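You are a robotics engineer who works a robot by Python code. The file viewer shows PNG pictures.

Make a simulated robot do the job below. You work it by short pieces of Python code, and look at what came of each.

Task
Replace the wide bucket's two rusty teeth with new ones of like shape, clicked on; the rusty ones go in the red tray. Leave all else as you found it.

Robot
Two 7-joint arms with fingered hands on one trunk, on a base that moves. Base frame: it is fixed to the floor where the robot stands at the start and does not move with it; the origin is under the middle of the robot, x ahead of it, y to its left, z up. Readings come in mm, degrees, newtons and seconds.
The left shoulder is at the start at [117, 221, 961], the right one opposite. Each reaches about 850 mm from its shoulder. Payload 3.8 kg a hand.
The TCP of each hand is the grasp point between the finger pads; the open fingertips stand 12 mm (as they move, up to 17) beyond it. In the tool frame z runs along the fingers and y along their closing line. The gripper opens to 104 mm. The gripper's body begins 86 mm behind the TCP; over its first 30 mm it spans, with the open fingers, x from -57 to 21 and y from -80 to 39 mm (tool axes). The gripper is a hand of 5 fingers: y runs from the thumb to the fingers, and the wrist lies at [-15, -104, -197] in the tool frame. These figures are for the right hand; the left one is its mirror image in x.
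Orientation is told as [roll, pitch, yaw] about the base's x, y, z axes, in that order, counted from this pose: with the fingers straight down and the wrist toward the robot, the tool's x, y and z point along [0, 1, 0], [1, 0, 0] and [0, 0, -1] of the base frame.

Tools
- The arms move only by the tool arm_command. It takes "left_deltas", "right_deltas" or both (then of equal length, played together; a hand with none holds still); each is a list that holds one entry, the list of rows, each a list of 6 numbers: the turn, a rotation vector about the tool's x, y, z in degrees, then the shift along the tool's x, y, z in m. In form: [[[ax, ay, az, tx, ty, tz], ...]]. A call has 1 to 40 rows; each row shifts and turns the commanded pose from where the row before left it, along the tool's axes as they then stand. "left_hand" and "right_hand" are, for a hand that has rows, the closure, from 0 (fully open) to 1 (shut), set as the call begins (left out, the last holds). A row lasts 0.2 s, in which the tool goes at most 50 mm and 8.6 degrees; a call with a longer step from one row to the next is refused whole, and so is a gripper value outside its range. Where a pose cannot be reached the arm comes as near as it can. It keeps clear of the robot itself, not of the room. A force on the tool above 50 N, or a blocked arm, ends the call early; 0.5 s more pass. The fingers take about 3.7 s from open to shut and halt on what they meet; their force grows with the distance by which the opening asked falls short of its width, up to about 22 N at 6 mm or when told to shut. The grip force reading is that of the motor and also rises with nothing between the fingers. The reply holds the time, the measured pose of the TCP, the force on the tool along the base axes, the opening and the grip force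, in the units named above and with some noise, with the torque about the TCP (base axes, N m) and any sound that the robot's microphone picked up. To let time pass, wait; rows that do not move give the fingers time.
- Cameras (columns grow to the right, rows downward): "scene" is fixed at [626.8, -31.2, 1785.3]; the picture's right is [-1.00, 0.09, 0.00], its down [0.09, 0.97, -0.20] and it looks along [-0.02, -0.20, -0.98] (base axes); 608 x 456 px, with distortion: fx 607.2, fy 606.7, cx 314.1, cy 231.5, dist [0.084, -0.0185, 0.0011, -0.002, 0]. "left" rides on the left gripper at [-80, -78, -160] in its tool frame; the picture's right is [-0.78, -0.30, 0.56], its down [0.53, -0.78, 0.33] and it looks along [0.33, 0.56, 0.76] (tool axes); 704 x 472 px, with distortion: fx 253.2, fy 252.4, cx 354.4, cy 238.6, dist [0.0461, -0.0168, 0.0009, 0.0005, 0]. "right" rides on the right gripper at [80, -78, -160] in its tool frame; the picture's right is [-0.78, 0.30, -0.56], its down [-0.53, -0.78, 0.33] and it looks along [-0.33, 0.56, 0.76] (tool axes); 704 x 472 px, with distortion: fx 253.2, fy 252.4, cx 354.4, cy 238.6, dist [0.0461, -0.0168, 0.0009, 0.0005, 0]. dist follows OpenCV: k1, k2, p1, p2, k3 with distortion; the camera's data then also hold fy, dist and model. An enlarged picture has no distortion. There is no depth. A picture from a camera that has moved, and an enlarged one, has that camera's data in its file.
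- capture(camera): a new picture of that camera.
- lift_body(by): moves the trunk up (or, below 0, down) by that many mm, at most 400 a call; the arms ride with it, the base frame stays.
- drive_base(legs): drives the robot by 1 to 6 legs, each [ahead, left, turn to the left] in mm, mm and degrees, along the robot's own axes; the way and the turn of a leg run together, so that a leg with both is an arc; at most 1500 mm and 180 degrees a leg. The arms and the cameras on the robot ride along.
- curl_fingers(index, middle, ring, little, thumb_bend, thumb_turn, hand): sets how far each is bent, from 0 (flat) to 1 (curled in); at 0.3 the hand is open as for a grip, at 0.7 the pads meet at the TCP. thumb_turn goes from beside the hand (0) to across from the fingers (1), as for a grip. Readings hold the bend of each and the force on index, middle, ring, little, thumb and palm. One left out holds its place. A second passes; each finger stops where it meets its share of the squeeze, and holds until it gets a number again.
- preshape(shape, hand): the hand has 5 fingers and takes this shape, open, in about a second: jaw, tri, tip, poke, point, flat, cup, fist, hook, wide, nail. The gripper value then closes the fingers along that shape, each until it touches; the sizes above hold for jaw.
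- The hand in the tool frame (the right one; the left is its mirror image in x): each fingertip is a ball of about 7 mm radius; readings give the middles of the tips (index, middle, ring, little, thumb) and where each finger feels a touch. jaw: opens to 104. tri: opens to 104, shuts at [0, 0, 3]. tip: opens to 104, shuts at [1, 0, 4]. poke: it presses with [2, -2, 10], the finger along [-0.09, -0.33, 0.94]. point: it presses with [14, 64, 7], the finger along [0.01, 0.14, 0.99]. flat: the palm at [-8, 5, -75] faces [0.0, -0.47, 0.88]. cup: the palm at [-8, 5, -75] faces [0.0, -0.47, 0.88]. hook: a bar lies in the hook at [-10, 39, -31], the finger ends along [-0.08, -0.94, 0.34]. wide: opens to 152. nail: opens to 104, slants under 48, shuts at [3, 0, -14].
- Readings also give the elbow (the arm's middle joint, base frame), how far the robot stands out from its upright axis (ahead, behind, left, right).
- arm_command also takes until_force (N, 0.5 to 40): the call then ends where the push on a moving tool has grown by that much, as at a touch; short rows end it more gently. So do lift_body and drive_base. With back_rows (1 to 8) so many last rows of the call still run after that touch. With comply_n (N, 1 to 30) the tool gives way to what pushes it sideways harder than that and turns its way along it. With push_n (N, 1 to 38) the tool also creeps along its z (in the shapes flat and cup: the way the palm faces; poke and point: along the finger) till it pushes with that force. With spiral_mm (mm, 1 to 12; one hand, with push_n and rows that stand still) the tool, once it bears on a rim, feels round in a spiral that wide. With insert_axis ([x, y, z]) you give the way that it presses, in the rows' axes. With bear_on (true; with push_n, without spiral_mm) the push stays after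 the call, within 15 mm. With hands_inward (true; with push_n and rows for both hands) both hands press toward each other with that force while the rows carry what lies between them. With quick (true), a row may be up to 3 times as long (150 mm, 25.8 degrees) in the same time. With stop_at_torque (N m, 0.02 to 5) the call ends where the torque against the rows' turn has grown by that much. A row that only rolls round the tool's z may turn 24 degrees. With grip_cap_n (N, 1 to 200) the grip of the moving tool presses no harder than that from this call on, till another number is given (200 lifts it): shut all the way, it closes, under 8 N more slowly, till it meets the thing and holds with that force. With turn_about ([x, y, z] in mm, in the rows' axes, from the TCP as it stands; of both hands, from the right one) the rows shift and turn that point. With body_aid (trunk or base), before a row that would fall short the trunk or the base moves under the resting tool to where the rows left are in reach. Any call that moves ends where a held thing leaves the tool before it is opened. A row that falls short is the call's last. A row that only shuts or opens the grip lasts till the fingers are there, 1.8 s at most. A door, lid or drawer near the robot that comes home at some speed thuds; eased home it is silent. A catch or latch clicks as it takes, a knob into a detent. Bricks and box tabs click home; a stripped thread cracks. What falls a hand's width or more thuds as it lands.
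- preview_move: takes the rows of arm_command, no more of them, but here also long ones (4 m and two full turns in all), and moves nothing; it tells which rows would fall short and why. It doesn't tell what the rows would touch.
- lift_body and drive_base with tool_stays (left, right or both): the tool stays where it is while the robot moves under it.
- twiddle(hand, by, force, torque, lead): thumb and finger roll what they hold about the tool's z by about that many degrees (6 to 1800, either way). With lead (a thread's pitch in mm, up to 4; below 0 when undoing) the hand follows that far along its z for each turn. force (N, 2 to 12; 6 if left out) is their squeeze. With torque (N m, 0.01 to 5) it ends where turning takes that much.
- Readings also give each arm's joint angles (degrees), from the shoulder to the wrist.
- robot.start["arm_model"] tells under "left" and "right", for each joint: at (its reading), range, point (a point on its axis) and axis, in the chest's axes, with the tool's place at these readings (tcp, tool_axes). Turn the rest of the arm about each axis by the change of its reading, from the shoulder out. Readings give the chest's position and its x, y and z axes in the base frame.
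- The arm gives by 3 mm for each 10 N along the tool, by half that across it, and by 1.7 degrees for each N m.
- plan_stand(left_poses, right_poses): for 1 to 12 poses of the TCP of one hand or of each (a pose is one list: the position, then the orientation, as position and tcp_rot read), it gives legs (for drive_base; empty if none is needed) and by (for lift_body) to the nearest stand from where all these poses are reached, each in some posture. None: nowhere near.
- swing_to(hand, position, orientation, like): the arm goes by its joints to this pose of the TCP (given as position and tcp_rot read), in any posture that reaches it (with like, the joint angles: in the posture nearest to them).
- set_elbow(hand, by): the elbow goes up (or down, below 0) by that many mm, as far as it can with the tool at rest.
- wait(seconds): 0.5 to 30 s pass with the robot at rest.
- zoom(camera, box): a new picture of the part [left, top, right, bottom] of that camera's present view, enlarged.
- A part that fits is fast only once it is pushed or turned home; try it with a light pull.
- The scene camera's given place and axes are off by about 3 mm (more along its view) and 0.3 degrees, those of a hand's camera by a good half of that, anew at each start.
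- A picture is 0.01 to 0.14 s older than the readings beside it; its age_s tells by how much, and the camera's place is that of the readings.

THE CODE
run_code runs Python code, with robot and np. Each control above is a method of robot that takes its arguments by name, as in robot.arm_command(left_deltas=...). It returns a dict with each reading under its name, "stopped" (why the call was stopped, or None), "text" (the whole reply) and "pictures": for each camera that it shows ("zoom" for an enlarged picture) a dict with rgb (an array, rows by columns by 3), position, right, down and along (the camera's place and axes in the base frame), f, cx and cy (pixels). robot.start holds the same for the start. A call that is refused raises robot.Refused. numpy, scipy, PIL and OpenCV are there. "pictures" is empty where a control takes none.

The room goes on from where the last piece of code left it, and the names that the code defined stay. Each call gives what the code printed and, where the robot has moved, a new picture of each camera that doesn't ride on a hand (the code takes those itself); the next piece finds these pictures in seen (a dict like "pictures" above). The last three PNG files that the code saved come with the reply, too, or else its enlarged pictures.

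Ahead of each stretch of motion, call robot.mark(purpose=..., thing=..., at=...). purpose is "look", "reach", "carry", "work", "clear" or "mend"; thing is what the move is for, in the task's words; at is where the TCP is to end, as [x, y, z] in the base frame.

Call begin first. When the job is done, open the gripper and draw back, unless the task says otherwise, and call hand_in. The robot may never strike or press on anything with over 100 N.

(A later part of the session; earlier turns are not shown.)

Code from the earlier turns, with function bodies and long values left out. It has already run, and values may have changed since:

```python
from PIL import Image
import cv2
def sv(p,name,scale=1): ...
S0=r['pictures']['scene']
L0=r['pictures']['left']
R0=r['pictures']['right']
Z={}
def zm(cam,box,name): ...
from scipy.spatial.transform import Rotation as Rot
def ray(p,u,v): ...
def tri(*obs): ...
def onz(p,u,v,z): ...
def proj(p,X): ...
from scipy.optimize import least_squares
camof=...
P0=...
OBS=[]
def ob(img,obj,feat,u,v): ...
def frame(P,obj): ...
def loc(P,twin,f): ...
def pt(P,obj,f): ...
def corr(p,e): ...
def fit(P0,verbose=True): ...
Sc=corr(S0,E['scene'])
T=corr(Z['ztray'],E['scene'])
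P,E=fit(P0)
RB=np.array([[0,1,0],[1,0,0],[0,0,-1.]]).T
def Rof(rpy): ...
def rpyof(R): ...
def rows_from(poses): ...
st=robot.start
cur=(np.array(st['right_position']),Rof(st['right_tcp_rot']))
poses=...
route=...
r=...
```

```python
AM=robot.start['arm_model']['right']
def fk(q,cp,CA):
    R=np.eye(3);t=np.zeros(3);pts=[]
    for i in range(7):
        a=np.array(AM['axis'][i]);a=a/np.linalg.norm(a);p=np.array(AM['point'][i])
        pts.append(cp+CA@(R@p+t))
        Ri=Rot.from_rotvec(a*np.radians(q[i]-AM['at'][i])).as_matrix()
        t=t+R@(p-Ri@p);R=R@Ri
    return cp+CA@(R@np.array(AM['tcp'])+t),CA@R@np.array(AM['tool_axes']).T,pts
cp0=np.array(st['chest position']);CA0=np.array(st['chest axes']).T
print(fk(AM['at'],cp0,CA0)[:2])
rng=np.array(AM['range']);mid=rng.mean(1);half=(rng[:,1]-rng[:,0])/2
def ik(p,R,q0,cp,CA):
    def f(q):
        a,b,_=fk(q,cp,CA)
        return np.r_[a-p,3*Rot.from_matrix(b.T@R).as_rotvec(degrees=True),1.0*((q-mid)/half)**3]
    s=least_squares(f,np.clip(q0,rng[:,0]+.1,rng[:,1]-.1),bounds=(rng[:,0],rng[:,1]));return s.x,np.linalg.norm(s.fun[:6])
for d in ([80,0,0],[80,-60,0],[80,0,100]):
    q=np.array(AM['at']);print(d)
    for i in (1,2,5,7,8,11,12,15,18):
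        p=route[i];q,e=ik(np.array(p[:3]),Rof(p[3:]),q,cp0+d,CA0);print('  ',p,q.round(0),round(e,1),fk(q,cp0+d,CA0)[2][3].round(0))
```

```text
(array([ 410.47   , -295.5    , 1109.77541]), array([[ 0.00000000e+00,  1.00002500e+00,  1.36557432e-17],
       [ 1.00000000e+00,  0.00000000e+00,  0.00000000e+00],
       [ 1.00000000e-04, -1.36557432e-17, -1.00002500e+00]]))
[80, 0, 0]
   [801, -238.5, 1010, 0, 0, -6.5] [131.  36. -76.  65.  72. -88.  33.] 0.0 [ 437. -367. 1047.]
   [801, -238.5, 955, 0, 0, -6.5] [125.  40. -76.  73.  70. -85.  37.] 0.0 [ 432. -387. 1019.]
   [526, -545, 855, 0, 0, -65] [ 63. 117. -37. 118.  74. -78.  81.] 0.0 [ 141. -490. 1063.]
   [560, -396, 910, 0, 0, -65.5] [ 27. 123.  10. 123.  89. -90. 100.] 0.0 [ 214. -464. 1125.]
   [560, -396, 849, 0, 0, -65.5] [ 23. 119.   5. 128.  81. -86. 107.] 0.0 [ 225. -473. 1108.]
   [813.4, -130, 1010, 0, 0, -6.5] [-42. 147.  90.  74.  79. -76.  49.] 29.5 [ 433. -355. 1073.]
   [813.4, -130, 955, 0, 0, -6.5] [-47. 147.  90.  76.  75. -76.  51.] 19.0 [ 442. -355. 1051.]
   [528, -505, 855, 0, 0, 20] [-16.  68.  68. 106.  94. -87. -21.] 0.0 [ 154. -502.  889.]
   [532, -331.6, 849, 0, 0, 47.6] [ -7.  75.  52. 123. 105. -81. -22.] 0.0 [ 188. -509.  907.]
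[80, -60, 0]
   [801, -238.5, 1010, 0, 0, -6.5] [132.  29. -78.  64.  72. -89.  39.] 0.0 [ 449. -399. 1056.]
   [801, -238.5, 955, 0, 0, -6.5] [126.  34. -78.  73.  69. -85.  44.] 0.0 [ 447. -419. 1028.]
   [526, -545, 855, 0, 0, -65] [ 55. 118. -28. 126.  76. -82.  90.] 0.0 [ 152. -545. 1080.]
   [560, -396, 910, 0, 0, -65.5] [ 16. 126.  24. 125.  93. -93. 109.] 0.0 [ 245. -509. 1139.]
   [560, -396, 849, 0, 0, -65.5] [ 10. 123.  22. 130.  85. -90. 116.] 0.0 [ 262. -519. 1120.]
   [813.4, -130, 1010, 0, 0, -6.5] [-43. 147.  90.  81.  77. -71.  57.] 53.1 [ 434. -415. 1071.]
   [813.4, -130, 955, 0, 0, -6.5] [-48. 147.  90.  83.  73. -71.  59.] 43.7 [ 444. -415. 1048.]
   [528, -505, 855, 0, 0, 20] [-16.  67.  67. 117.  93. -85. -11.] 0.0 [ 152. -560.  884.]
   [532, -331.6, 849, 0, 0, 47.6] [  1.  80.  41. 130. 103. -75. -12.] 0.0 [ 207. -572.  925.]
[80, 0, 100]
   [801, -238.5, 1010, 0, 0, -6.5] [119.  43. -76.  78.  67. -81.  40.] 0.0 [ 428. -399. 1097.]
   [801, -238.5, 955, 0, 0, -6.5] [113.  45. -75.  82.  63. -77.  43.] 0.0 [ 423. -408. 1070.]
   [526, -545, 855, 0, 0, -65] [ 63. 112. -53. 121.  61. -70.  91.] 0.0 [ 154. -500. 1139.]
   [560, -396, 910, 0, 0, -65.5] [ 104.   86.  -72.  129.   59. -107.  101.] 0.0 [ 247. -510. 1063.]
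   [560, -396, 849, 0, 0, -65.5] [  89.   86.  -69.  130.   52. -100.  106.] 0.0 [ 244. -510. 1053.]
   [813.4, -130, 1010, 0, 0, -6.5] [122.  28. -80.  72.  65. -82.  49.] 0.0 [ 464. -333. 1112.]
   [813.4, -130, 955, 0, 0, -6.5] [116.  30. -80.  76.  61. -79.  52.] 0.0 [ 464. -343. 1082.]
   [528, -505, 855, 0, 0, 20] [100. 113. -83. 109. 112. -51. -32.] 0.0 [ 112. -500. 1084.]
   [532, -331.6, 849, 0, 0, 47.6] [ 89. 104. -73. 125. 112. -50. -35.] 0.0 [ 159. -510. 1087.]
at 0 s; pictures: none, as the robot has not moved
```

```python
robot.mark(purpose='reach',thing='rusty twin-point tooth',at=[484,-295,1109])
r=robot.drive_base(legs=[[75,0,0]]);print(r['text']);last=r
cur=(np.array(r['right_position']),Rof(r['right_tcp_rot']))
print(robot.preview_move(right_deltas=[rows_from([cur]+[(np.array(p[:3],float),Rof(p[3:])) for p in route])])['text'])
```

```text
time: 1.4
left_position: [549.1, 88.0, 1104.6]
left_tcp_rot: [0.1, -0.1, -0.1]
left_contact_force: [-0.3, -0.5, 0.5]
left_moment: [-0.02, -0.03, 0.0]
left_grip_width: 103.7
left_grip_force: 0.1
left_shape: jaw
left_bend: [0.3, 0.3, 0.3, 0.3, 0.3, 0.97]
left_finger forces: [0.0, 0.1, 0.1, 0.0, 0.1, 0.0]
left_fingertips: [[-5.3, 58.3, 2.6], [10.6, 60.4, 4.1], [28.0, 60.8, 0.4], [43.2, 57.7, -18.2], [-0.2, -58.4, 1.9]]
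left_joint angles: [141.5, 33.5, -61.2, 100.9, 87.9, -115.2, 65.2]
left_elbow: [407.0, 360.0, 1098.2]
right_position: [482.0, -296.9, 1110.7]
right_tcp_rot: [-0.1, -0.1, -0.1]
right_contact_force: [-0.9, -0.5, 0.4]
right_moment: [-0.02, -0.02, 0.0]
right_grip_width: 103.6
right_grip_force: 0.0
right_shape: jaw
right_bend: [0.3, 0.3, 0.3, 0.3, 0.3, 0.97]
right_finger forces: [0.0, 0.0, 0.1, 0.1, 0.1, 0.0]
right_fingertips: [[5.8, 57.5, 3.3], [-10.5, 58.4, 3.9], [-28.1, 58.8, -0.6], [-44.1, 57.3, -18.5], [-0.3, -58.7, 2.0]]
right_joint angles: [152.1, 70.6, -65.3, 110.2, 101.1, -115.2, 42.3]
right_elbow: [273.3, -485.6, 1047.7]
trunk travel left (down, up): [-69.0, 387.0]
robot x, y, heading: [74.3, -1.1, -0.2]
stands out: [552.0, 359.0, 437.0, 560.0]
chest position: [152.5, -0.2, 976.6]
chest axes: [[0.9258, -0.0017, -0.378], [0.0018, 1.0, 0.0], [0.378, -0.0007, 0.9258]]
every row is in reach
right fingertips at the last pose, as now bent (base frame): [[873.0, -130.0, 952.0], [872.0, -147.0, 951.0], [870.0, -164.0, 955.0], [866.0, -179.0, 974.0], [756.0, -123.0, 953.0]]
at 1 s; pictures: scene
```

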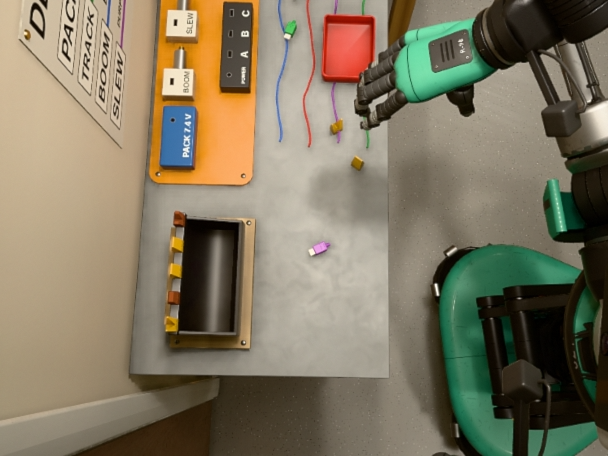

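```python
robot.mark(purpose='reach',thing='rusty twin-point tooth',at=[801,-236,958])
r=robot.preshape(shape='tri',hand='right');last=r
def show(r,extra=()):
    print('t',r.get('time'),'stopped',r['stopped'])
    for k in ['right_position','right_tcp_rot','right_contact_force','right_moment','right_grip_width','right_grip_force','right_bend','right_finger forces','right_fingertips','right_joint angles']:
        print('  ',k,r.get(k))
    known={'stopped','text','time','pictures','trunk travel left (down, up)','robot x, y, heading','stands out','chest position','chest axes','right_position','right_tcp_rot','right_contact_force','right_moment','right_grip_width','right_grip_force','right_bend','right_finger forces','right_fingertips','right_joint angles','right_elbow','right_shape'}
    for k in r:
        if k not in known and not k.startswith('left_'): print('   *',k,r[k])
show(r)
R1=robot.capture(camera='right')['pictures']['right'];sv(R1,'r.png',1.5)
L1=robot.capture(camera='left')['pictures']['left'];sv(L1,'l.png',1.5)
```

```text
t 2.3 stopped None
   right_position [483.3, -296.9, 1109.2]
   right_tcp_rot [-0.1, 0.0, -0.1]
   right_contact_force [-0.2, -0.1, 0.8]
   right_moment [0.0, 0.01, 0.02]
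   right_grip_width 102.2
   right_grip_force 0.0
   right_bend [0.31, 0.3, 0.93, 0.93, 0.3, 0.97]
   right_finger forces [0.1, 0.0, 0.0, 0.0, 0.0, 0.0]
   right_fingertips [[9.2, 58.8, 3.2], [-9.2, 59.0, 3.8], [-24.7, -7.3, -51.7], [-37.3, -8.8, -56.0], [-0.3, -58.7, 2.0]]
   right_joint angles [152.1, 70.6, -65.3, 110.2, 101.1, -115.2, 42.3]
at 2 s; pictures: scene, r.png, l.png
```

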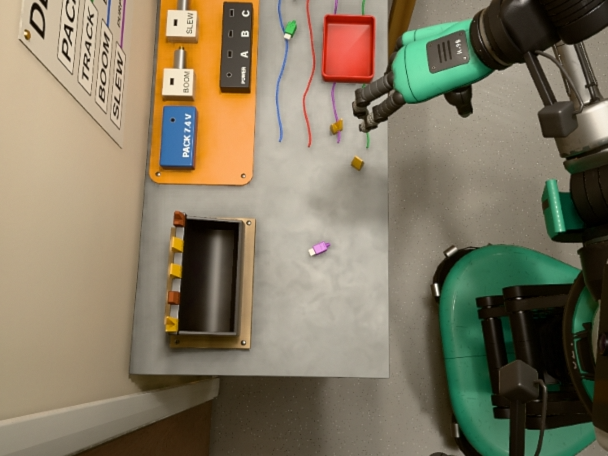

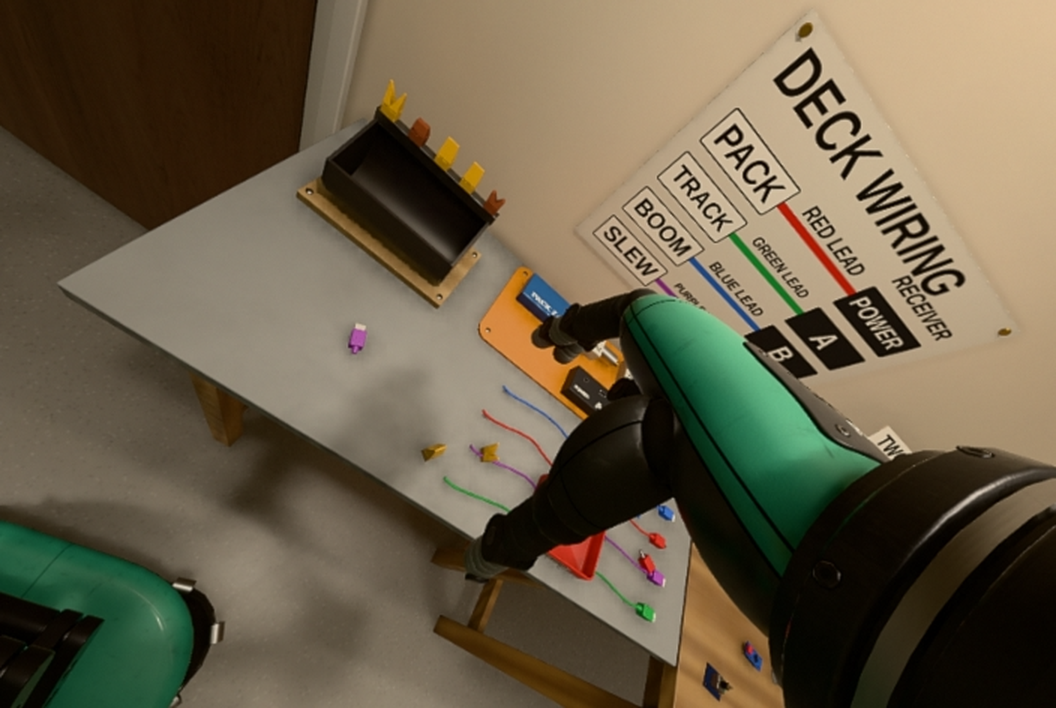

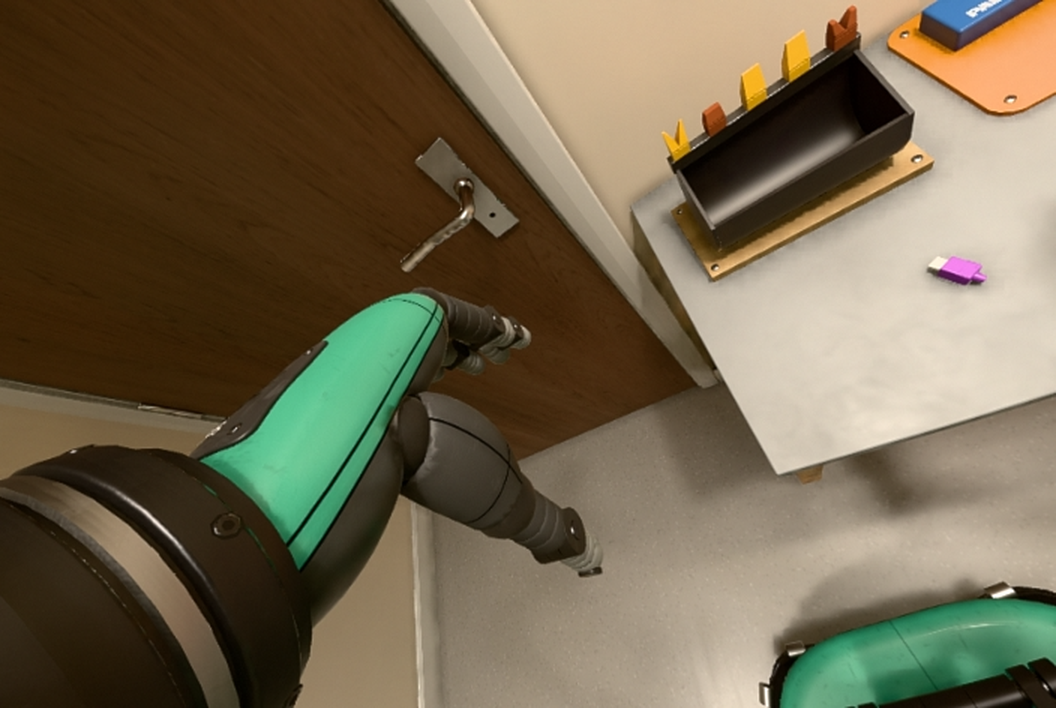

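```python
from scipy.interpolate import PchipInterpolator
def zoomat(cam,X,half,name,save=True):
    p=robot.capture(camera=cam)['pictures'][cam]
    pc=corr(p,E[cam]);u,v=proj(pc,X)[0]
    h=half*p['f']/((np.array(X)-p['position'])@p['along']);H,W=p['rgb'].shape[:2]
    box=[max(0,u-h*W/H),max(0,v-h),min(W,u+h*W/H),min(H,v+h)]
    z=robot.zoom(camera=cam,box=[int(round(b)) for b in box])['pictures']['zoom'];Z[name]=z;camof[name]=cam
    if save: sv(z,name+'.png')
    return z
zoomat('right',[546,-364,855],50,'r1n',False)
def pose(r): return np.array(r['right_position'],float),np.array(r['right_tcp_rot'],float)
def path(start,wps,vmax=40,wmax=7,nmin=3):
    # start, wps: [x,y,z,roll,pitch,yaw]; smooth path, eased at both ends
    W=np.array([start]+list(wps),float)
    seg=np.maximum(np.linalg.norm(np.diff(W[:,:3],axis=0),axis=1)/vmax,np.linalg.norm(np.diff(W[:,3:],axis=0),axis=1)/wmax)+1e-6
    s=np.r_[0,np.cumsum(seg)];f=PchipInterpolator(s,W)
    ss=np.linspace(0,s[-1],600);D=f(ss)
    c=np.r_[0,np.cumsum(np.maximum(np.linalg.norm(np.diff(D[:,:3],axis=0),axis=1)/vmax,np.linalg.norm(np.diff(D[:,3:],axis=0),axis=1)/wmax)+1e-9)]
    n=nmin
    while True:
        k=np.arange(n)+.5;v=np.minimum(1,np.minimum(k/2.5,(n-k)/3.0))
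        if v.sum()>=c[-1]: break
        n+=1
    u=np.r_[0,np.cumsum(v)]/v.sum()*c[-1]
    Q=f(np.interp(u,c,ss))
    return rows_from([(q[:3],Rof(q[3:])) for q in Q]),Q
CMD=np.r_[pose(last)]
def go(wps,start=None,vmax=40,wmax=7,nmin=3,pad=0,**kw):
    global CMD,last
    s=CMD if start is None else start
    rows,Q=path(s,wps,vmax,wmax,nmin);rows+= [[0.]*6]*pad
    pv=robot.preview_move(right_deltas=[rows])['text']
    if not pv.startswith('every row'): print('PREVIEW',pv);return None
    r=robot.arm_command(right_deltas=[rows],**kw);last=r
    CMD=np.array(wps[-1],float) if r['stopped'] is None else np.r_[pose(r)]
    print(len(rows),'rows');show(r);return r
robot.mark(purpose='reach',thing='rusty twin-point tooth',at=[801,-238.5,1000])
go([[740,-245,1045,0,0,-6.5],[801,-238.5,1000,0,0,-6.5]],right_hand=0.66)
zoomat('right',frame(P,4)[0]+[0,0,20],60,'r2a')
zoomat('left',frame(P,5)[0]+[0,0,30],45,'l2a')
sv(robot.capture(camera='right')['pictures']['right'],'r.png',1.5)
```

```text
12 rows
t 5.6 stopped None
   right_position [800.1, -238.7, 1001.0]
   right_tcp_rot [-0.1, -0.2, -6.4]
   right_contact_force [-0.1, 0.3, -0.2]
   right_moment [0.04, 0.0, -0.01]
   right_grip_width 35.9
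   right_grip_force 0.1
   right_bend [0.56, 0.56, 0.95, 0.96, 0.56, 1.0]
   right_finger forces [0.0, 0.0, 0.0, 0.0, 0.0, 0.1]
   right_fingertips [[8.6, 25.2, 3.8], [-9.2, 25.1, 3.6], [-24.8, -7.3, -55.5], [-35.9, -7.9, -61.3], [-0.2, -26.1, 2.6]]
   right_joint angles [131.7, 35.6, -79.9, 64.1, 74.0, -85.5, 33.2]
   * right joints allow a turn about the tool's z of [60.0, -60.0]
at 6 s; pictures: scene, r2a.png, l2a.png, r.png
```

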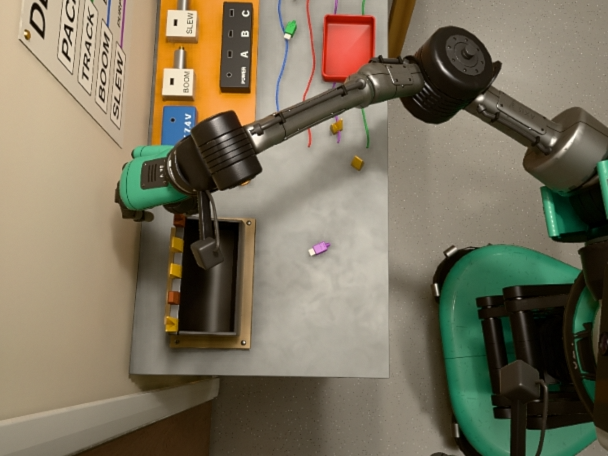

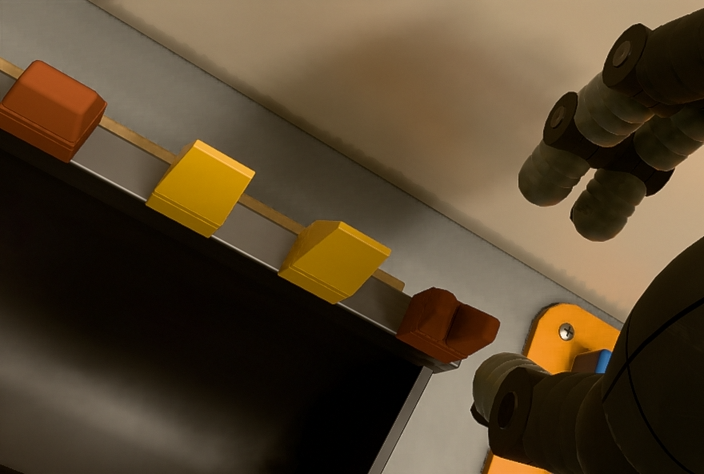

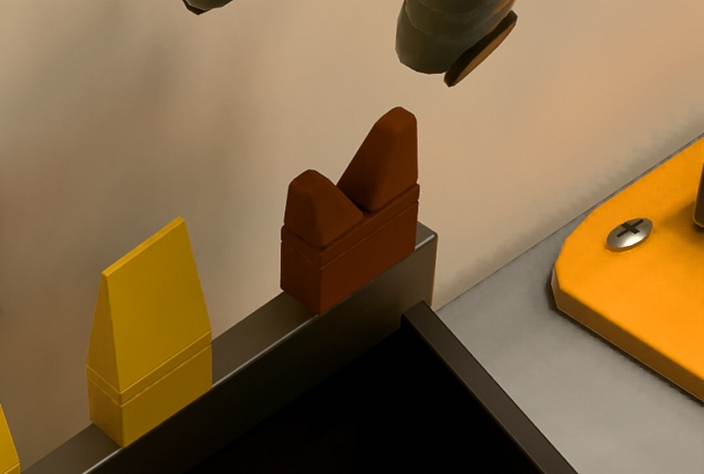

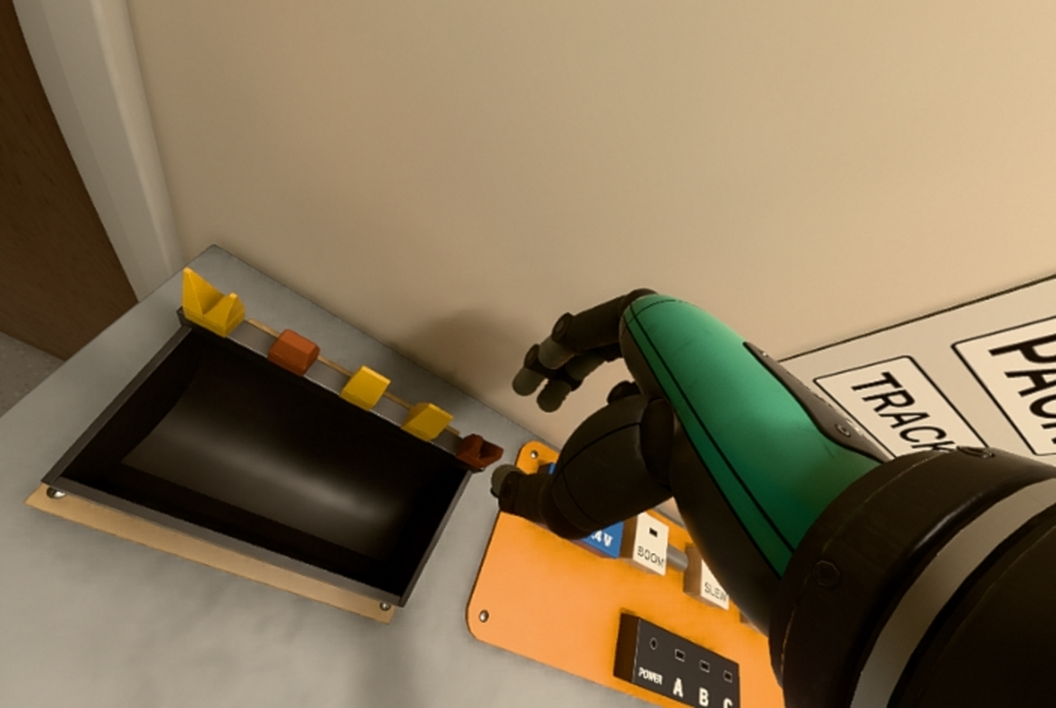

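```python
for a in [('r2a',2,'FR',69,162),('r2a',3,'FL',146,204),('r2a',3,'FR',209,237),('r2a',3,'tipL',196,143),('r2a',3,'tipR',253,174),('r2a',4,'FL',278,274),('r2a',4,'FR',334,304),('r2a',4,'tipL',340,224),('r2a',4,'tipR',389,252),('r2a',5,'FL',396,336),('r2a',5,'FR',446,363),
('l2a',4,'FL',123,447),('l2a',4,'FR',212,386),('l2a',4,'BL',91,422),('l2a',4,'tipL',104,272),('l2a',4,'tipR',182,218),('l2a',5,'FL',319,315),('l2a',5,'FR',415,248),('l2a',5,'BL',281,288)]: ob(*a)
def station(img): return (camof[img],)+tuple(Z[img]['position'])
def fit(P0,verbose=True,extra=None):
    keys=list(P0);sts=sorted({station(o[0]) for o in OBS if camof[o[0]]!='scene'});n=len(keys)
    def un(x): return dict(zip(keys,x)),{c:x[n+6*i:n+6*i+6] for i,c in enumerate(['scene','left','right']+sts)}
    def res(x):
        P,E=un(x);r=[];C={}
        for img,obj,f,u,v in OBS:
            if img not in C: C[img]=corr(Z[img],E[camof[img]]+E.get(station(img),0))
            X=pt(P,obj,f);p=C[img]
            sig=max(1.2,0.15*p['f']/np.linalg.norm(X-p['position']))
            r+=list((proj(p,X)[0]-[u,v])/sig)
        r+=list(E['scene']/[2,2,4,.2,.2,.2])+list(E['left']/[1.2,1.2,2,.14,.14,.14])+list(E['right']/[1.2,1.2,2,.14,.14,.14])
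        for s in sts: r+=list(E[s]/[.5,.5,.5,.06,.06,.06])
        if extra: r+=list(extra(P,E))
        return np.array(r)
    s=least_squares(res,np.r_[[P0[k] for k in keys],np.zeros(18+6*len(sts))],loss='soft_l1',max_nfev=25)
    P,E=un(s.x);sd=np.sqrt(np.diag(np.linalg.inv(s.jac.T@s.jac)))
    if verbose:
        print({k:(round(float(P[k]),2),round(float(sd[i]),2)) for i,k in enumerate(keys)});print({k:E[k].round(2) for k in ['scene','left','right']})
        for k in sts: print('   ',k[0],np.array(k[1:]),E[k].round(2))
        r=s.fun[:2*len(OBS)].reshape(-1,2);print('rms',np.sqrt((r**2).mean()));print([(OBS[i][:3],r[i].round(1)) for i in range(len(OBS)) if np.abs(r[i]).max()>2.5])
    return P,E
P,E=fit(P)
for i in (2,5): print(i,frame(P,i)[0])
def cam(img): return corr(Z[img],E[camof[img]]+E.get(station(img),0))
def bright(rgb,g=0.6): return (255*(rgb/255.)**g).astype(np.uint8)
def drawtooth(im,p,o,R,twin,col):
    L=lambda a,b: cv2.line(im,*[tuple((proj(p,o+R@loc(P,twin,f))[0]*16).round().astype(int).tolist()) for f in (a,b)],col,1,cv2.LINE_AA,4)
    c=['FL','FR','BR','BL']
    for i in range(4):
        L(c[i],c[i-1]);L('s'+c[i],'s'+c[i-1]);L(c[i],'s'+c[i]);L('s'+c[i],'tip'+c[i][1])
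def overlay(img,objs=(),r=None,name=None,held=None):
    p=cam(img);im=bright(Z[img]['rgb']).copy()
    for o_ in objs: drawtooth(im,p,*frame(P,o_),o_ in(1,5,'t'),(0,255,255))
    if r is not None:
        tp,rp=pose(r);R=Rof(rp)
        for i in (0,1,4):
            X=tp+R@np.array(r['right_fingertips'][i]);uv=proj(p,X)[0];rad=7*p['f']/((X-p['position'])@p['along'])
            cv2.circle(im,tuple((uv*16).round().astype(int).tolist()),int(rad*16),(0,255,0),1,cv2.LINE_AA,4)
    if held is not None: drawtooth(im,p,*held,(255,0,255))
    Image.fromarray(im).save(name or 'o_'+img+'.png')
zoomat('left',[801,-238,985],50,'l2b',False)
overlay('r2a',[2,3,4,5],last);overlay('l2b',[4,5],last)
```

```text
{'bx': (805.66, 1.44), 'by': (-165.57, 1.14), 'bz': (946.86, 1.65), 'byaw': (-6.48, 0.12), 'pitch': (36.06, 0.08), 'w': (16.66, 0.07), 't': (12.45, 0.1), 'hb': (12.6, 0.18), 'Hc': (33.78, 0.14), 'Ht': (33.83, 0.18), 'wc': (6.8, 0.06), 'wt': (8.44, 0.07), 'cx': (530.58, 1.35), 'cy': (-329.74, 1.23), 'cyaw': (47.69, 0.42), 'tx': (558.44, 1.38), 'ty': (-393.48, 1.28), 'tyaw': (114.58, 0.39), 'tz': (841.15, 1.86)}
{'scene': array([ 0.76,  1.06,  3.23,  0.1 , -0.17, -0.05]), 'left': array([ 0.83,  0.  , -0.51,  0.03,  0.08, -0.03]), 'right': array([ 0.16, -1.08, -0.71,  0.06, -0.09,  0.25])}
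    left [ 399.3    8.8 1264.3] [ 0.07  0.02 -0.1   0.01  0.02 -0.01]
    left [ 473.1    7.7 1264.9] [ 0.05 -0.02  0.07 -0.   -0.01  0.01]
    right [ 333.5 -217.8 1270.4] [-0.11  0.05 -0.01 -0.   -0.02  0.02]
    right [ 732.7 -150.7 1161.2] [ 0.14 -0.21 -0.04  0.02  0.    0.01]
rms 0.6787107000617568
[]
2 [ 809.72871885 -129.74441858  946.85988066]
5 [ 797.52594012 -237.22199306  946.85988066]
at 6 s; pictures: o_r2a.png, o_l2b.png
```

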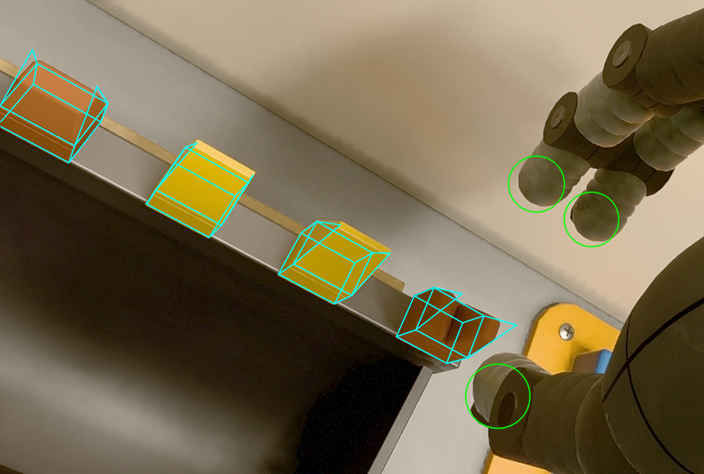

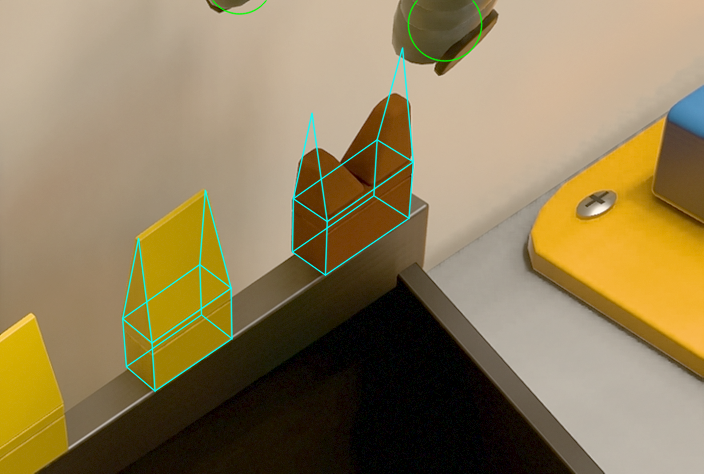

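```python
robot.mark(purpose='reach',thing='rusty twin-point tooth',at=[797.5,-237.2,958.5])
go([[797.8,-237.2,980,0,0,-6.5],[797.8,-237.1,958,0,0,-6.5]],vmax=16)
zoomat('right',frame(P,5)[0]+[0,12,15],36,'r3a',False)
zoomat('left',frame(P,5)[0]+[0,10,15],36,'l3a',False)
overlay('r3a',[4,5],last);overlay('l3a',[4,5],last)
Image.fromarray(bright(Z['r3a']['rgb'])).save('b.png')
```

```text
6 rows
t 7.1 stopped None
   right_position [798.3, -236.4, 959.4]
   right_tcp_rot [-0.1, -0.2, -6.4]
   right_contact_force [0.3, 0.0, 0.8]
   right_moment [0.02, -0.02, 0.03]
   right_grip_width 35.9
   right_grip_force 0.1
   right_bend [0.56, 0.56, 0.95, 0.96, 0.56, 1.0]
   right_finger forces [0.0, 0.0, 0.0, 0.0, 0.0, 0.1]
   right_fingertips [[8.6, 25.2, 3.8], [-9.2, 25.1, 3.6], [-24.8, -7.3, -55.5], [-35.9, -7.9, -61.3], [-0.2, -26.1, 2.6]]
   right_joint angles [129.4, 39.5, -82.9, 71.3, 73.9, -81.9, 37.4]
   * right joints allow a turn about the tool's z of [70.0, -70.0]
at 7 s; pictures: scene, o_r3a.png, o_l3a.png, b.png
```

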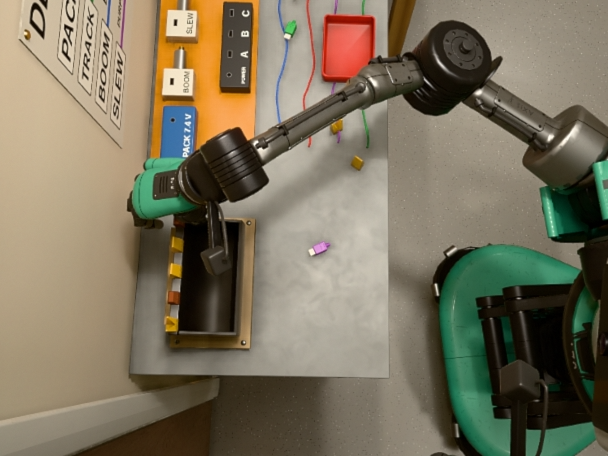

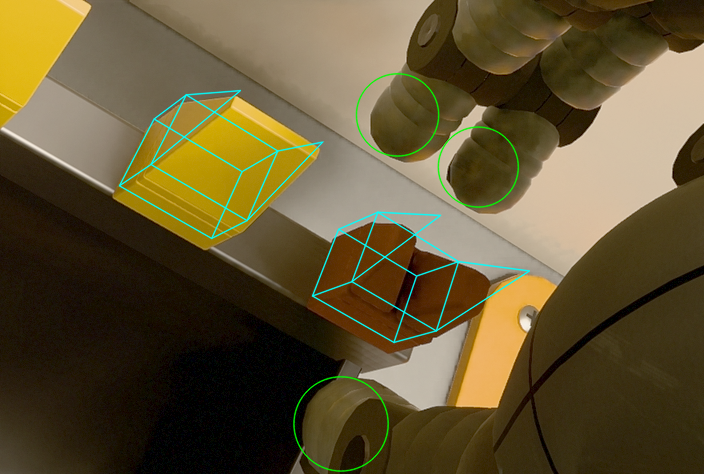

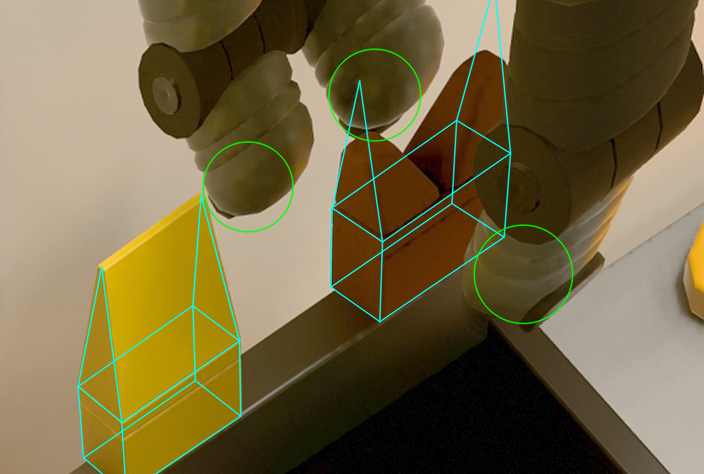

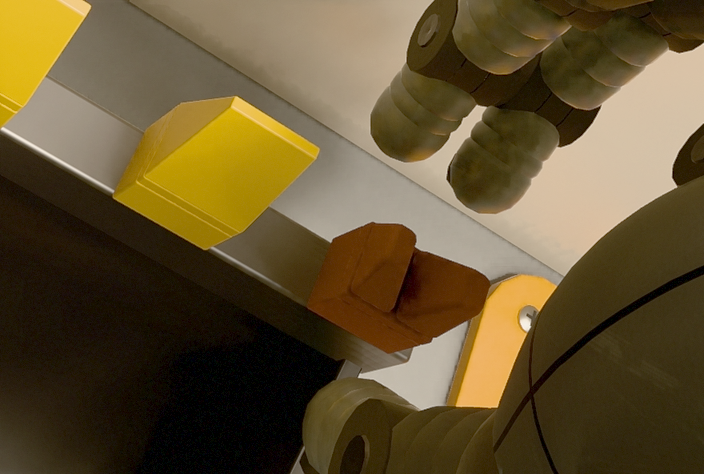

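```python
for a in [('r3a',4,'FL',112,197),('r3a',4,'FR',205,250),('r3a',4,'tipL',235,100),('r3a',4,'tipR',318,152),('r3a',5,'FL',306,307),('r3a',5,'FR',388,354),('r3a',4,'sBL',181,103),('r3a',4,'sFL',145,131),('r3a',4,'sFR',236,183)][:7]: ob(*a)
P,E=fit(P)
o5,R5=frame(P,5);print(o5)
for n,a,b in [('index',(405,127),(246,178)),('middle',(483,178),(368,90)),('thumb',(345,420),(510,278))]:
    X,e=tri((cam('r3a'),*a),(cam('l3a'),*b));print(n,X,e,(R5.T@(X-o5)).round(1))
```

```text
{'bx': (804.94, 1.46), 'by': (-165.21, 1.14), 'bz': (947.61, 1.63), 'byaw': (-6.49, 0.12), 'pitch': (35.98, 0.08), 'w': (16.62, 0.07), 't': (12.48, 0.09), 'hb': (12.64, 0.18), 'Hc': (33.76, 0.14), 'Ht': (33.76, 0.18), 'wc': (6.79, 0.05), 'wt': (8.42, 0.07), 'cx': (530.39, 1.37), 'cy': (-329.06, 1.23), 'cyaw': (47.67, 0.41), 'tx': (558.22, 1.41), 'ty': (-392.66, 1.28), 'tyaw': (114.62, 0.39), 'tz': (842.21, 1.85)}
{'scene': array([ 0.9 ,  1.14,  4.08,  0.09, -0.16, -0.06]), 'left': array([ 0.81, -0.06, -0.72,  0.02,  0.07, -0.03]), 'right': array([ 0.1 , -1.24, -0.59,  0.11, -0.08,  0.22])}
    left [ 399.3    8.8 1264.3] [ 0.07 -0.01 -0.1   0.01  0.02 -0.02]
    left [ 473.1    7.7 1264.9] [ 0.05 -0.    0.05 -0.   -0.01  0.01]
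    right [ 333.5 -217.8 1270.4] [-0.19  0.06 -0.02 -0.01 -0.03  0.04]
    right [ 729. -149. 1120.] [ 0.34 -0.79  0.5   0.05  0.04 -0.02]
    right [ 732.7 -150.7 1161.2] [-0.08  0.23 -0.54 -0.01 -0.02  0.  ]
rms 0.6908044155088646
[]
[ 796.81101169 -236.70824807  947.60946687]
index [ 823.3 -230.8  958.1] [0.9, 0.9] [25.7  8.9 10.5]
middle [ 820.7 -247.2  958.9] [0.9, 0.9] [24.9 -7.7 11.3]
thumb [ 775.2 -234.8  954.8] [0.6, 0.6] [-21.7  -0.5   7.2]
at 7 s; pictures: none, as the robot has not moved
```

```python
robot.mark(purpose='reach',thing='rusty twin-point tooth',at=[797,-237.2,957])
go([CMD+[-0.9,-0.2,-1.5,0,0,0]],nmin=2,pad=4,right_hand=1.0)
print(last['text'][last['text'].find('right_position'):])
zoomat('right',frame(P,5)[0]+[0,12,15],36,'r4a',False)
zoomat('left',frame(P,5)[0]+[0,10,15],36,'l4a',False)
overlay('r4a',[4,5],last);overlay('l4a',[4,5],last)
```

```text
6 rows
t 10.3 stopped None
   right_position [796.2, -238.2, 957.9]
   right_tcp_rot [-0.1, 0.0, -6.6]
   right_contact_force [-5.1, -4.4, 0.0]
   right_moment [-0.03, 0.01, -0.08]
   right_grip_width 5.2
   right_grip_force 22.2
   right_bend [0.67, 0.72, 1.0, 1.0, 0.67, 1.0]
   right_finger forces [11.4, 12.2, 0.0, 0.1, 18.7, 0.0]
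   right_fingertips [[7.1, 12.3, 3.7], [-10.1, 0.5, 1.2], [-25.2, -4.4, -65.0], [-37.1, -6.2, -69.8], [1.1, -9.9, 1.9]]
   right_joint angles [129.2, 40.1, -82.9, 72.2, 73.8, -82.0, 38.0]
   * right_mean force [-4.41, -3.28, 0.15]
   * right_touch [[8.3, 6.9, 3.7], [-4.2, 4.3, 1.3], None, None, [1.3, -5.6, 2.8]]
   * right joints allow a turn about the tool's z of [80.0, -70.0]
   * heard pop
right_position: [796.2, -238.2, 957.9]
right_tcp_rot: [-0.1, 0.0, -6.6]
right_contact_force: [-5.1, -4.4, 0.0]
right_mean force: [-4.41, -3.28, 0.15]
right_moment: [-0.03, 0.01, -0.08]
right_grip_width: 5.2
right_grip_force: 22.2
right_shape: tri
right_bend: [0.67, 0.72, 1.0, 1.0, 0.67, 1.0]
right_finger forces: [11.4, 12.2, 0.0, 0.1, 18.7, 0.0]
right_fingertips: [[7.1, 12.3, 3.7], [-10.1, 0.5, 1.2], [-25.2, -4.4, -65.0], [-37.1, -6.2, -69.8], [1.1, -9.9, 1.9]]
right_touch: [[8.3, 6.9, 3.7], [-4.2, 4.3, 1.3], -, -, [1.3, -5.6, 2.8]]
right_joint angles: [129.2, 40.1, -82.9, 72.2, 73.8, -82.0, 38.0]
right_elbow: [420.5, -388.0, 1034.3]
right joints allow a turn about the tool's z of: [80.0, -70.0]
trunk travel left (down, up): [-69.0, 387.0]
robot x, y, heading: [74.3, -1.1, -0.2]
stands out: [767.0, 359.0, 436.0, 456.0]
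chest position: [154.9, -0.1, 976.2]
chest axes: [[0.9252, -0.0014, -0.3795], [0.0018, 1.0, 0.0006], [0.3795, -0.0012, 0.9252]]
heard: pop
at 10 s; pictures: scene, o_r4a.png, o_l4a.png
```

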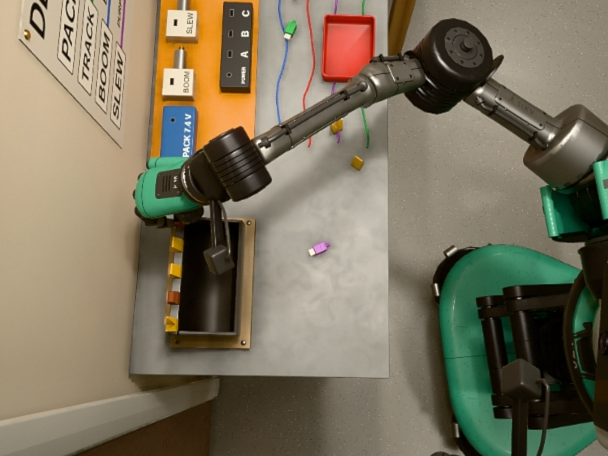

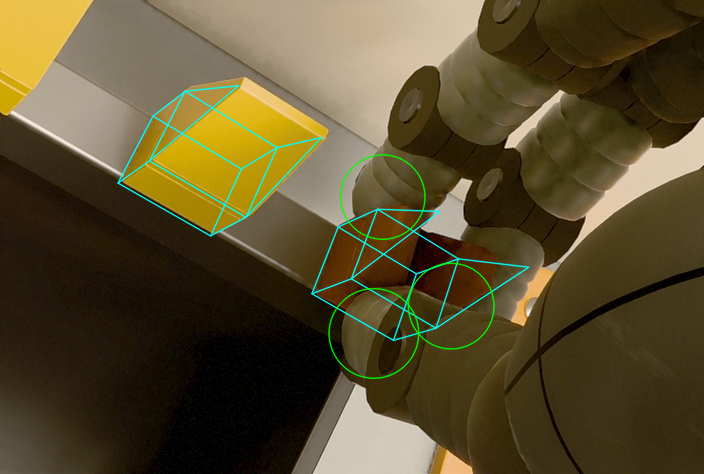

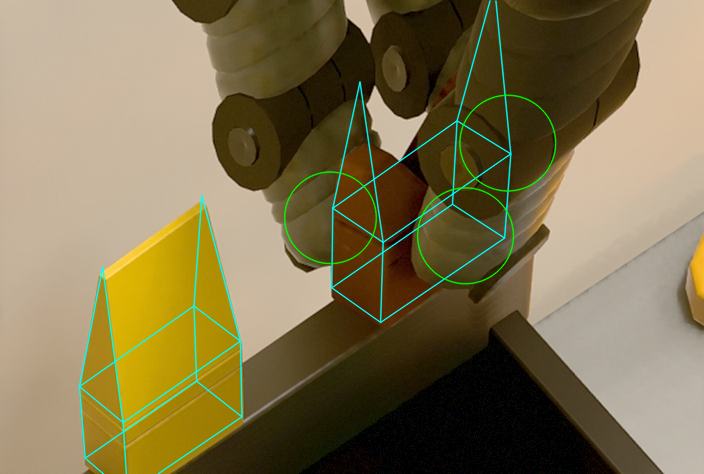

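```python
zoomat('right',frame(P,5)[0]+[0,0,12],22,'r4b',False)
zoomat('left',frame(P,5)[0]+[0,0,12],22,'l4b',False)
Image.fromarray(bright(Z['r4b']['rgb'],.5)).save('a.png');Image.fromarray(bright(Z['l4b']['rgb'],.5)).save('b.png')
```

```text
at 10 s; pictures: a.png, b.png
```

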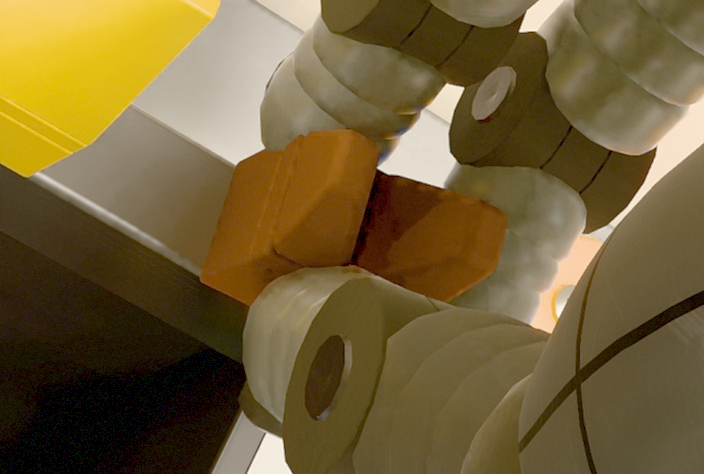

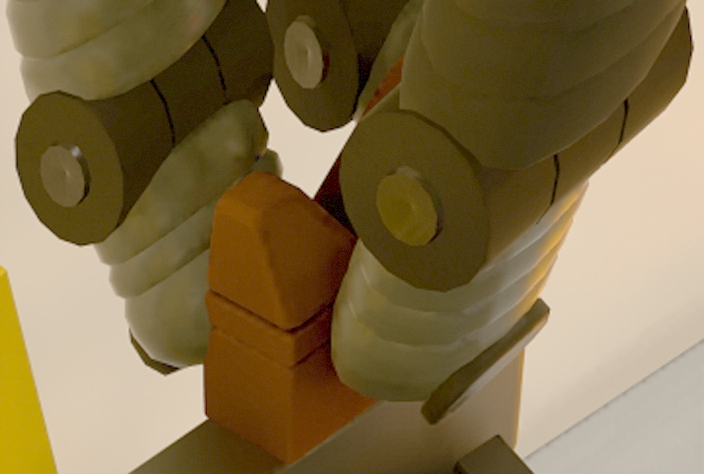

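```python
robot.mark(purpose='work',thing='rusty twin-point tooth',at=[796,-238.3,962])
go([CMD+[-0.9,-0.9,4,0,0,0]],vmax=1.5,nmin=3,pad=0)
zoomat('right',frame(P,5)[0]+[0,0,12],22,'r5b',False)
zoomat('left',frame(P,5)[0]+[0,0,12],22,'l5b',False)
Image.fromarray(bright(Z['r5b']['rgb'],.5)).save('a.png');Image.fromarray(bright(Z['l5b']['rgb'],.5)).save('b.png')
```

```text
6 rows
t 11.8 stopped None
   right_position [794.5, -237.5, 959.9]
   right_tcp_rot [-0.2, 0.2, -6.6]
   right_contact_force [-6.0, -0.9, -4.1]
   right_moment [-0.02, 0.02, -0.04]
   right_grip_width 3.8
   right_grip_force 22.2
   right_bend [0.66, 0.72, 1.0, 1.0, 0.67, 1.0]
   right_finger forces [11.9, 10.7, 0.1, 0.0, 17.9, 0.0]
   right_fingertips [[8.9, 10.8, 4.0], [-10.0, 1.7, 1.9], [-25.4, -3.7, -65.2], [-37.1, -6.2, -69.8], [1.1, -9.9, 1.9]]
   right_joint angles [129.3, 40.0, -82.8, 71.9, 73.9, -82.4, 37.7]
   * right_touch [[7.1, 6.2, 4.8], [-5.6, 5.6, 2.5], None, None, [0.7, -4.7, 1.9]]
   * right joints allow a turn about the tool's z of [70.0, -70.0]
at 12 s; pictures: scene, a.png, b.png
```

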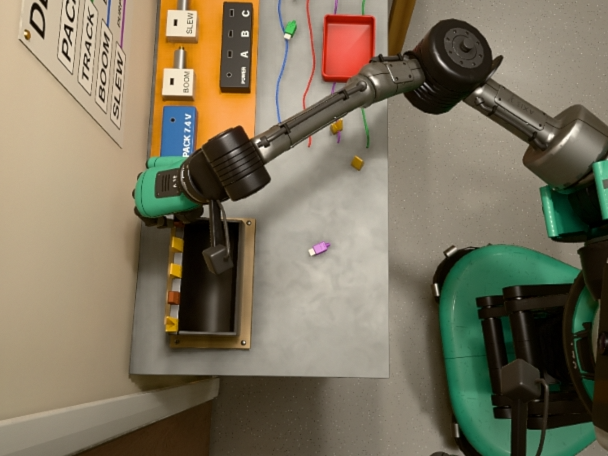

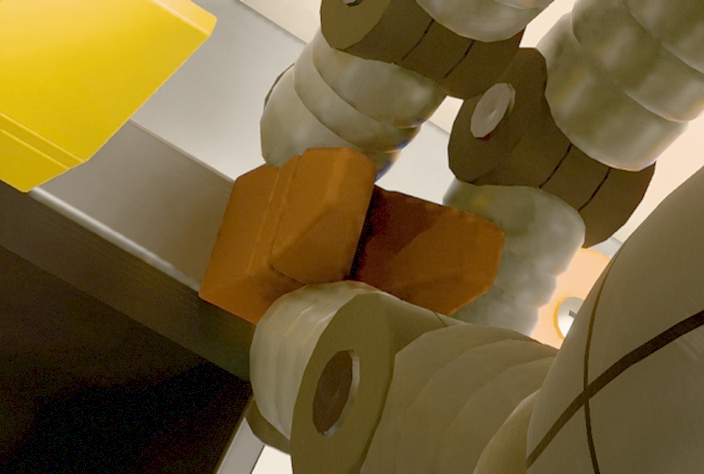

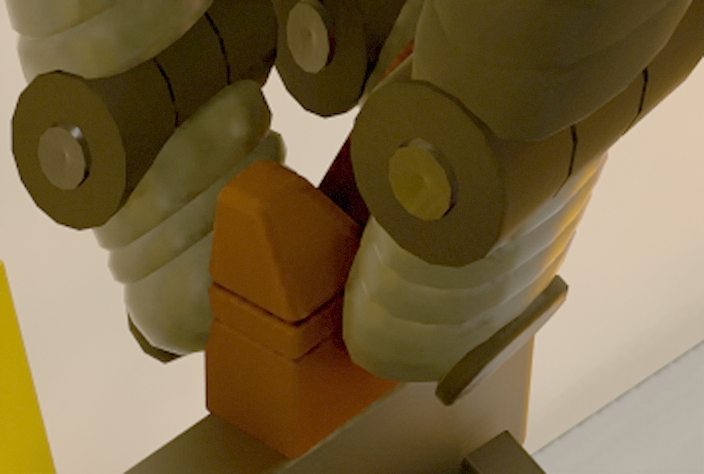

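```python
robot.mark(purpose='work',thing='rusty twin-point tooth',at=[795,-238,967])
go([CMD+[-0.8,0,6,0,0,0]],vmax=2,nmin=3,pad=0)
zoomat('right',frame(P,5)[0]+[0,0,15],22,'r6b',False)
zoomat('left',frame(P,5)[0]+[0,0,12],22,'l6b',False)
Image.fromarray(bright(Z['r6b']['rgb'],.5)).save('a.png');Image.fromarray(bright(Z['l6b']['rgb'],.5)).save('b.png')
```

```text
6 rows
t 13.1 stopped None
   right_position [795.4, -239.2, 961.0]
   right_tcp_rot [-0.3, 0.4, -6.6]
   right_contact_force [-3.3, -1.2, -9.2]
   right_moment [0.03, -0.02, -0.14]
   right_grip_width 4.1
   right_grip_force 21.8
   right_bend [0.66, 0.71, 1.0, 1.0, 0.67, 1.0]
   right_finger forces [14.3, 9.9, 0.0, 0.0, 17.1, 0.0]
   right_fingertips [[4.5, 11.7, 3.6], [-8.4, 3.2, 3.0], [-25.4, -3.7, -65.2], [-37.1, -6.2, -69.8], [0.2, -9.8, 2.6]]
   right_joint angles [129.5, 39.9, -82.6, 71.8, 74.0, -82.8, 37.5]
   * right_touch [[5.1, 8.1, 4.2], [-3.7, 5.9, 2.4], None, None, [0.0, -5.4, 2.0]]
   * right joints allow a turn about the tool's z of [70.0, -70.0]
at 13 s; pictures: scene, a.png, b.png
```

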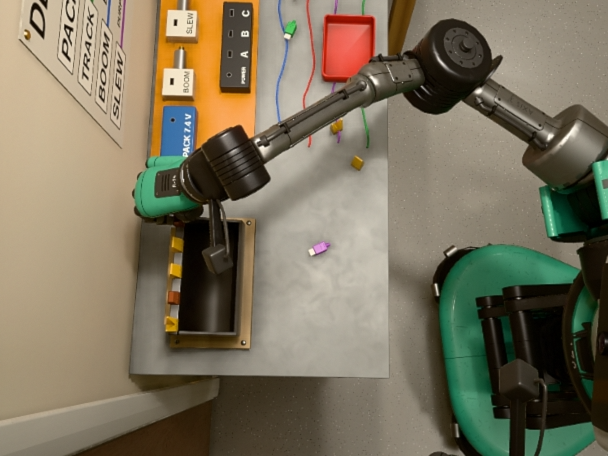

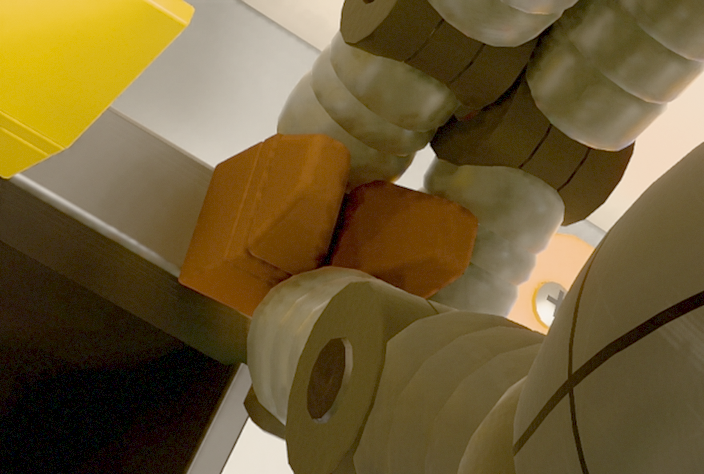

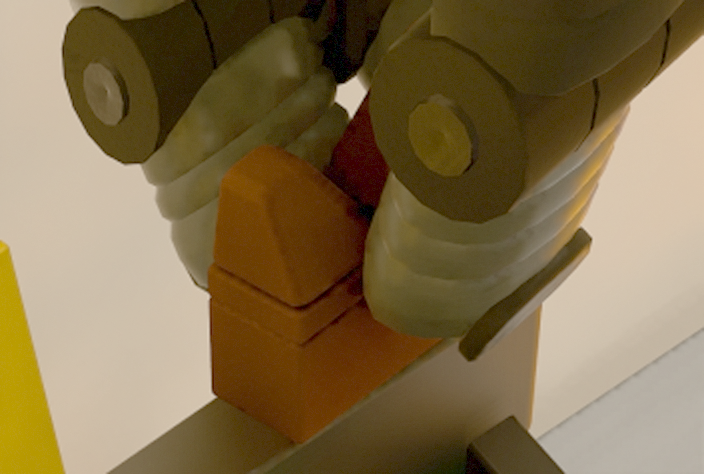

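```python
robot.mark(purpose='work',thing='rusty twin-point tooth',at=[795,-238,976])
go([CMD+[0,0,9,0,0,0]],vmax=2.5,nmin=3,pad=0)
print(CMD)
zoomat('right',frame(P,5)[0]+[0,0,18],24,'r7b',False)
zoomat('left',frame(P,5)[0]+[0,0,15],24,'l7b',False)
Image.fromarray(bright(Z['r7b']['rgb'],.5)).save('a.png');Image.fromarray(bright(Z['l7b']['rgb'],.5)).save('b.png')
```

```text
7 rows
t 15.0 stopped None
   right_position [795.2, -242.1, 978.6]
   right_tcp_rot [-0.2, 0.0, -6.8]
   right_contact_force [-2.0, -7.6, 3.3]
   right_moment [-0.04, 0.0, -0.06]
   right_grip_width 0.2
   right_grip_force 15.5
   right_bend [0.71, 0.71, 1.0, 1.0, 0.73, 1.0]
   right_finger forces [0.0, 0.1, 0.0, 0.0, 0.0, 0.0]
   right_fingertips [[9.4, 4.7, 2.9], [-7.5, 2.1, 2.4], [-25.4, -3.7, -65.2], [-37.1, -6.2, -69.8], [1.4, -0.1, 0.4]]
   right_joint angles [130.7, 38.8, -81.9, 69.5, 74.1, -83.8, 36.3]
   * right joints allow a turn about the tool's z of [70.0, -70.0]
   * heard snap
[ 795.2 -238.2  975.5    0.     0.    -6.5]
at 15 s; pictures: scene, a.png, b.png
```

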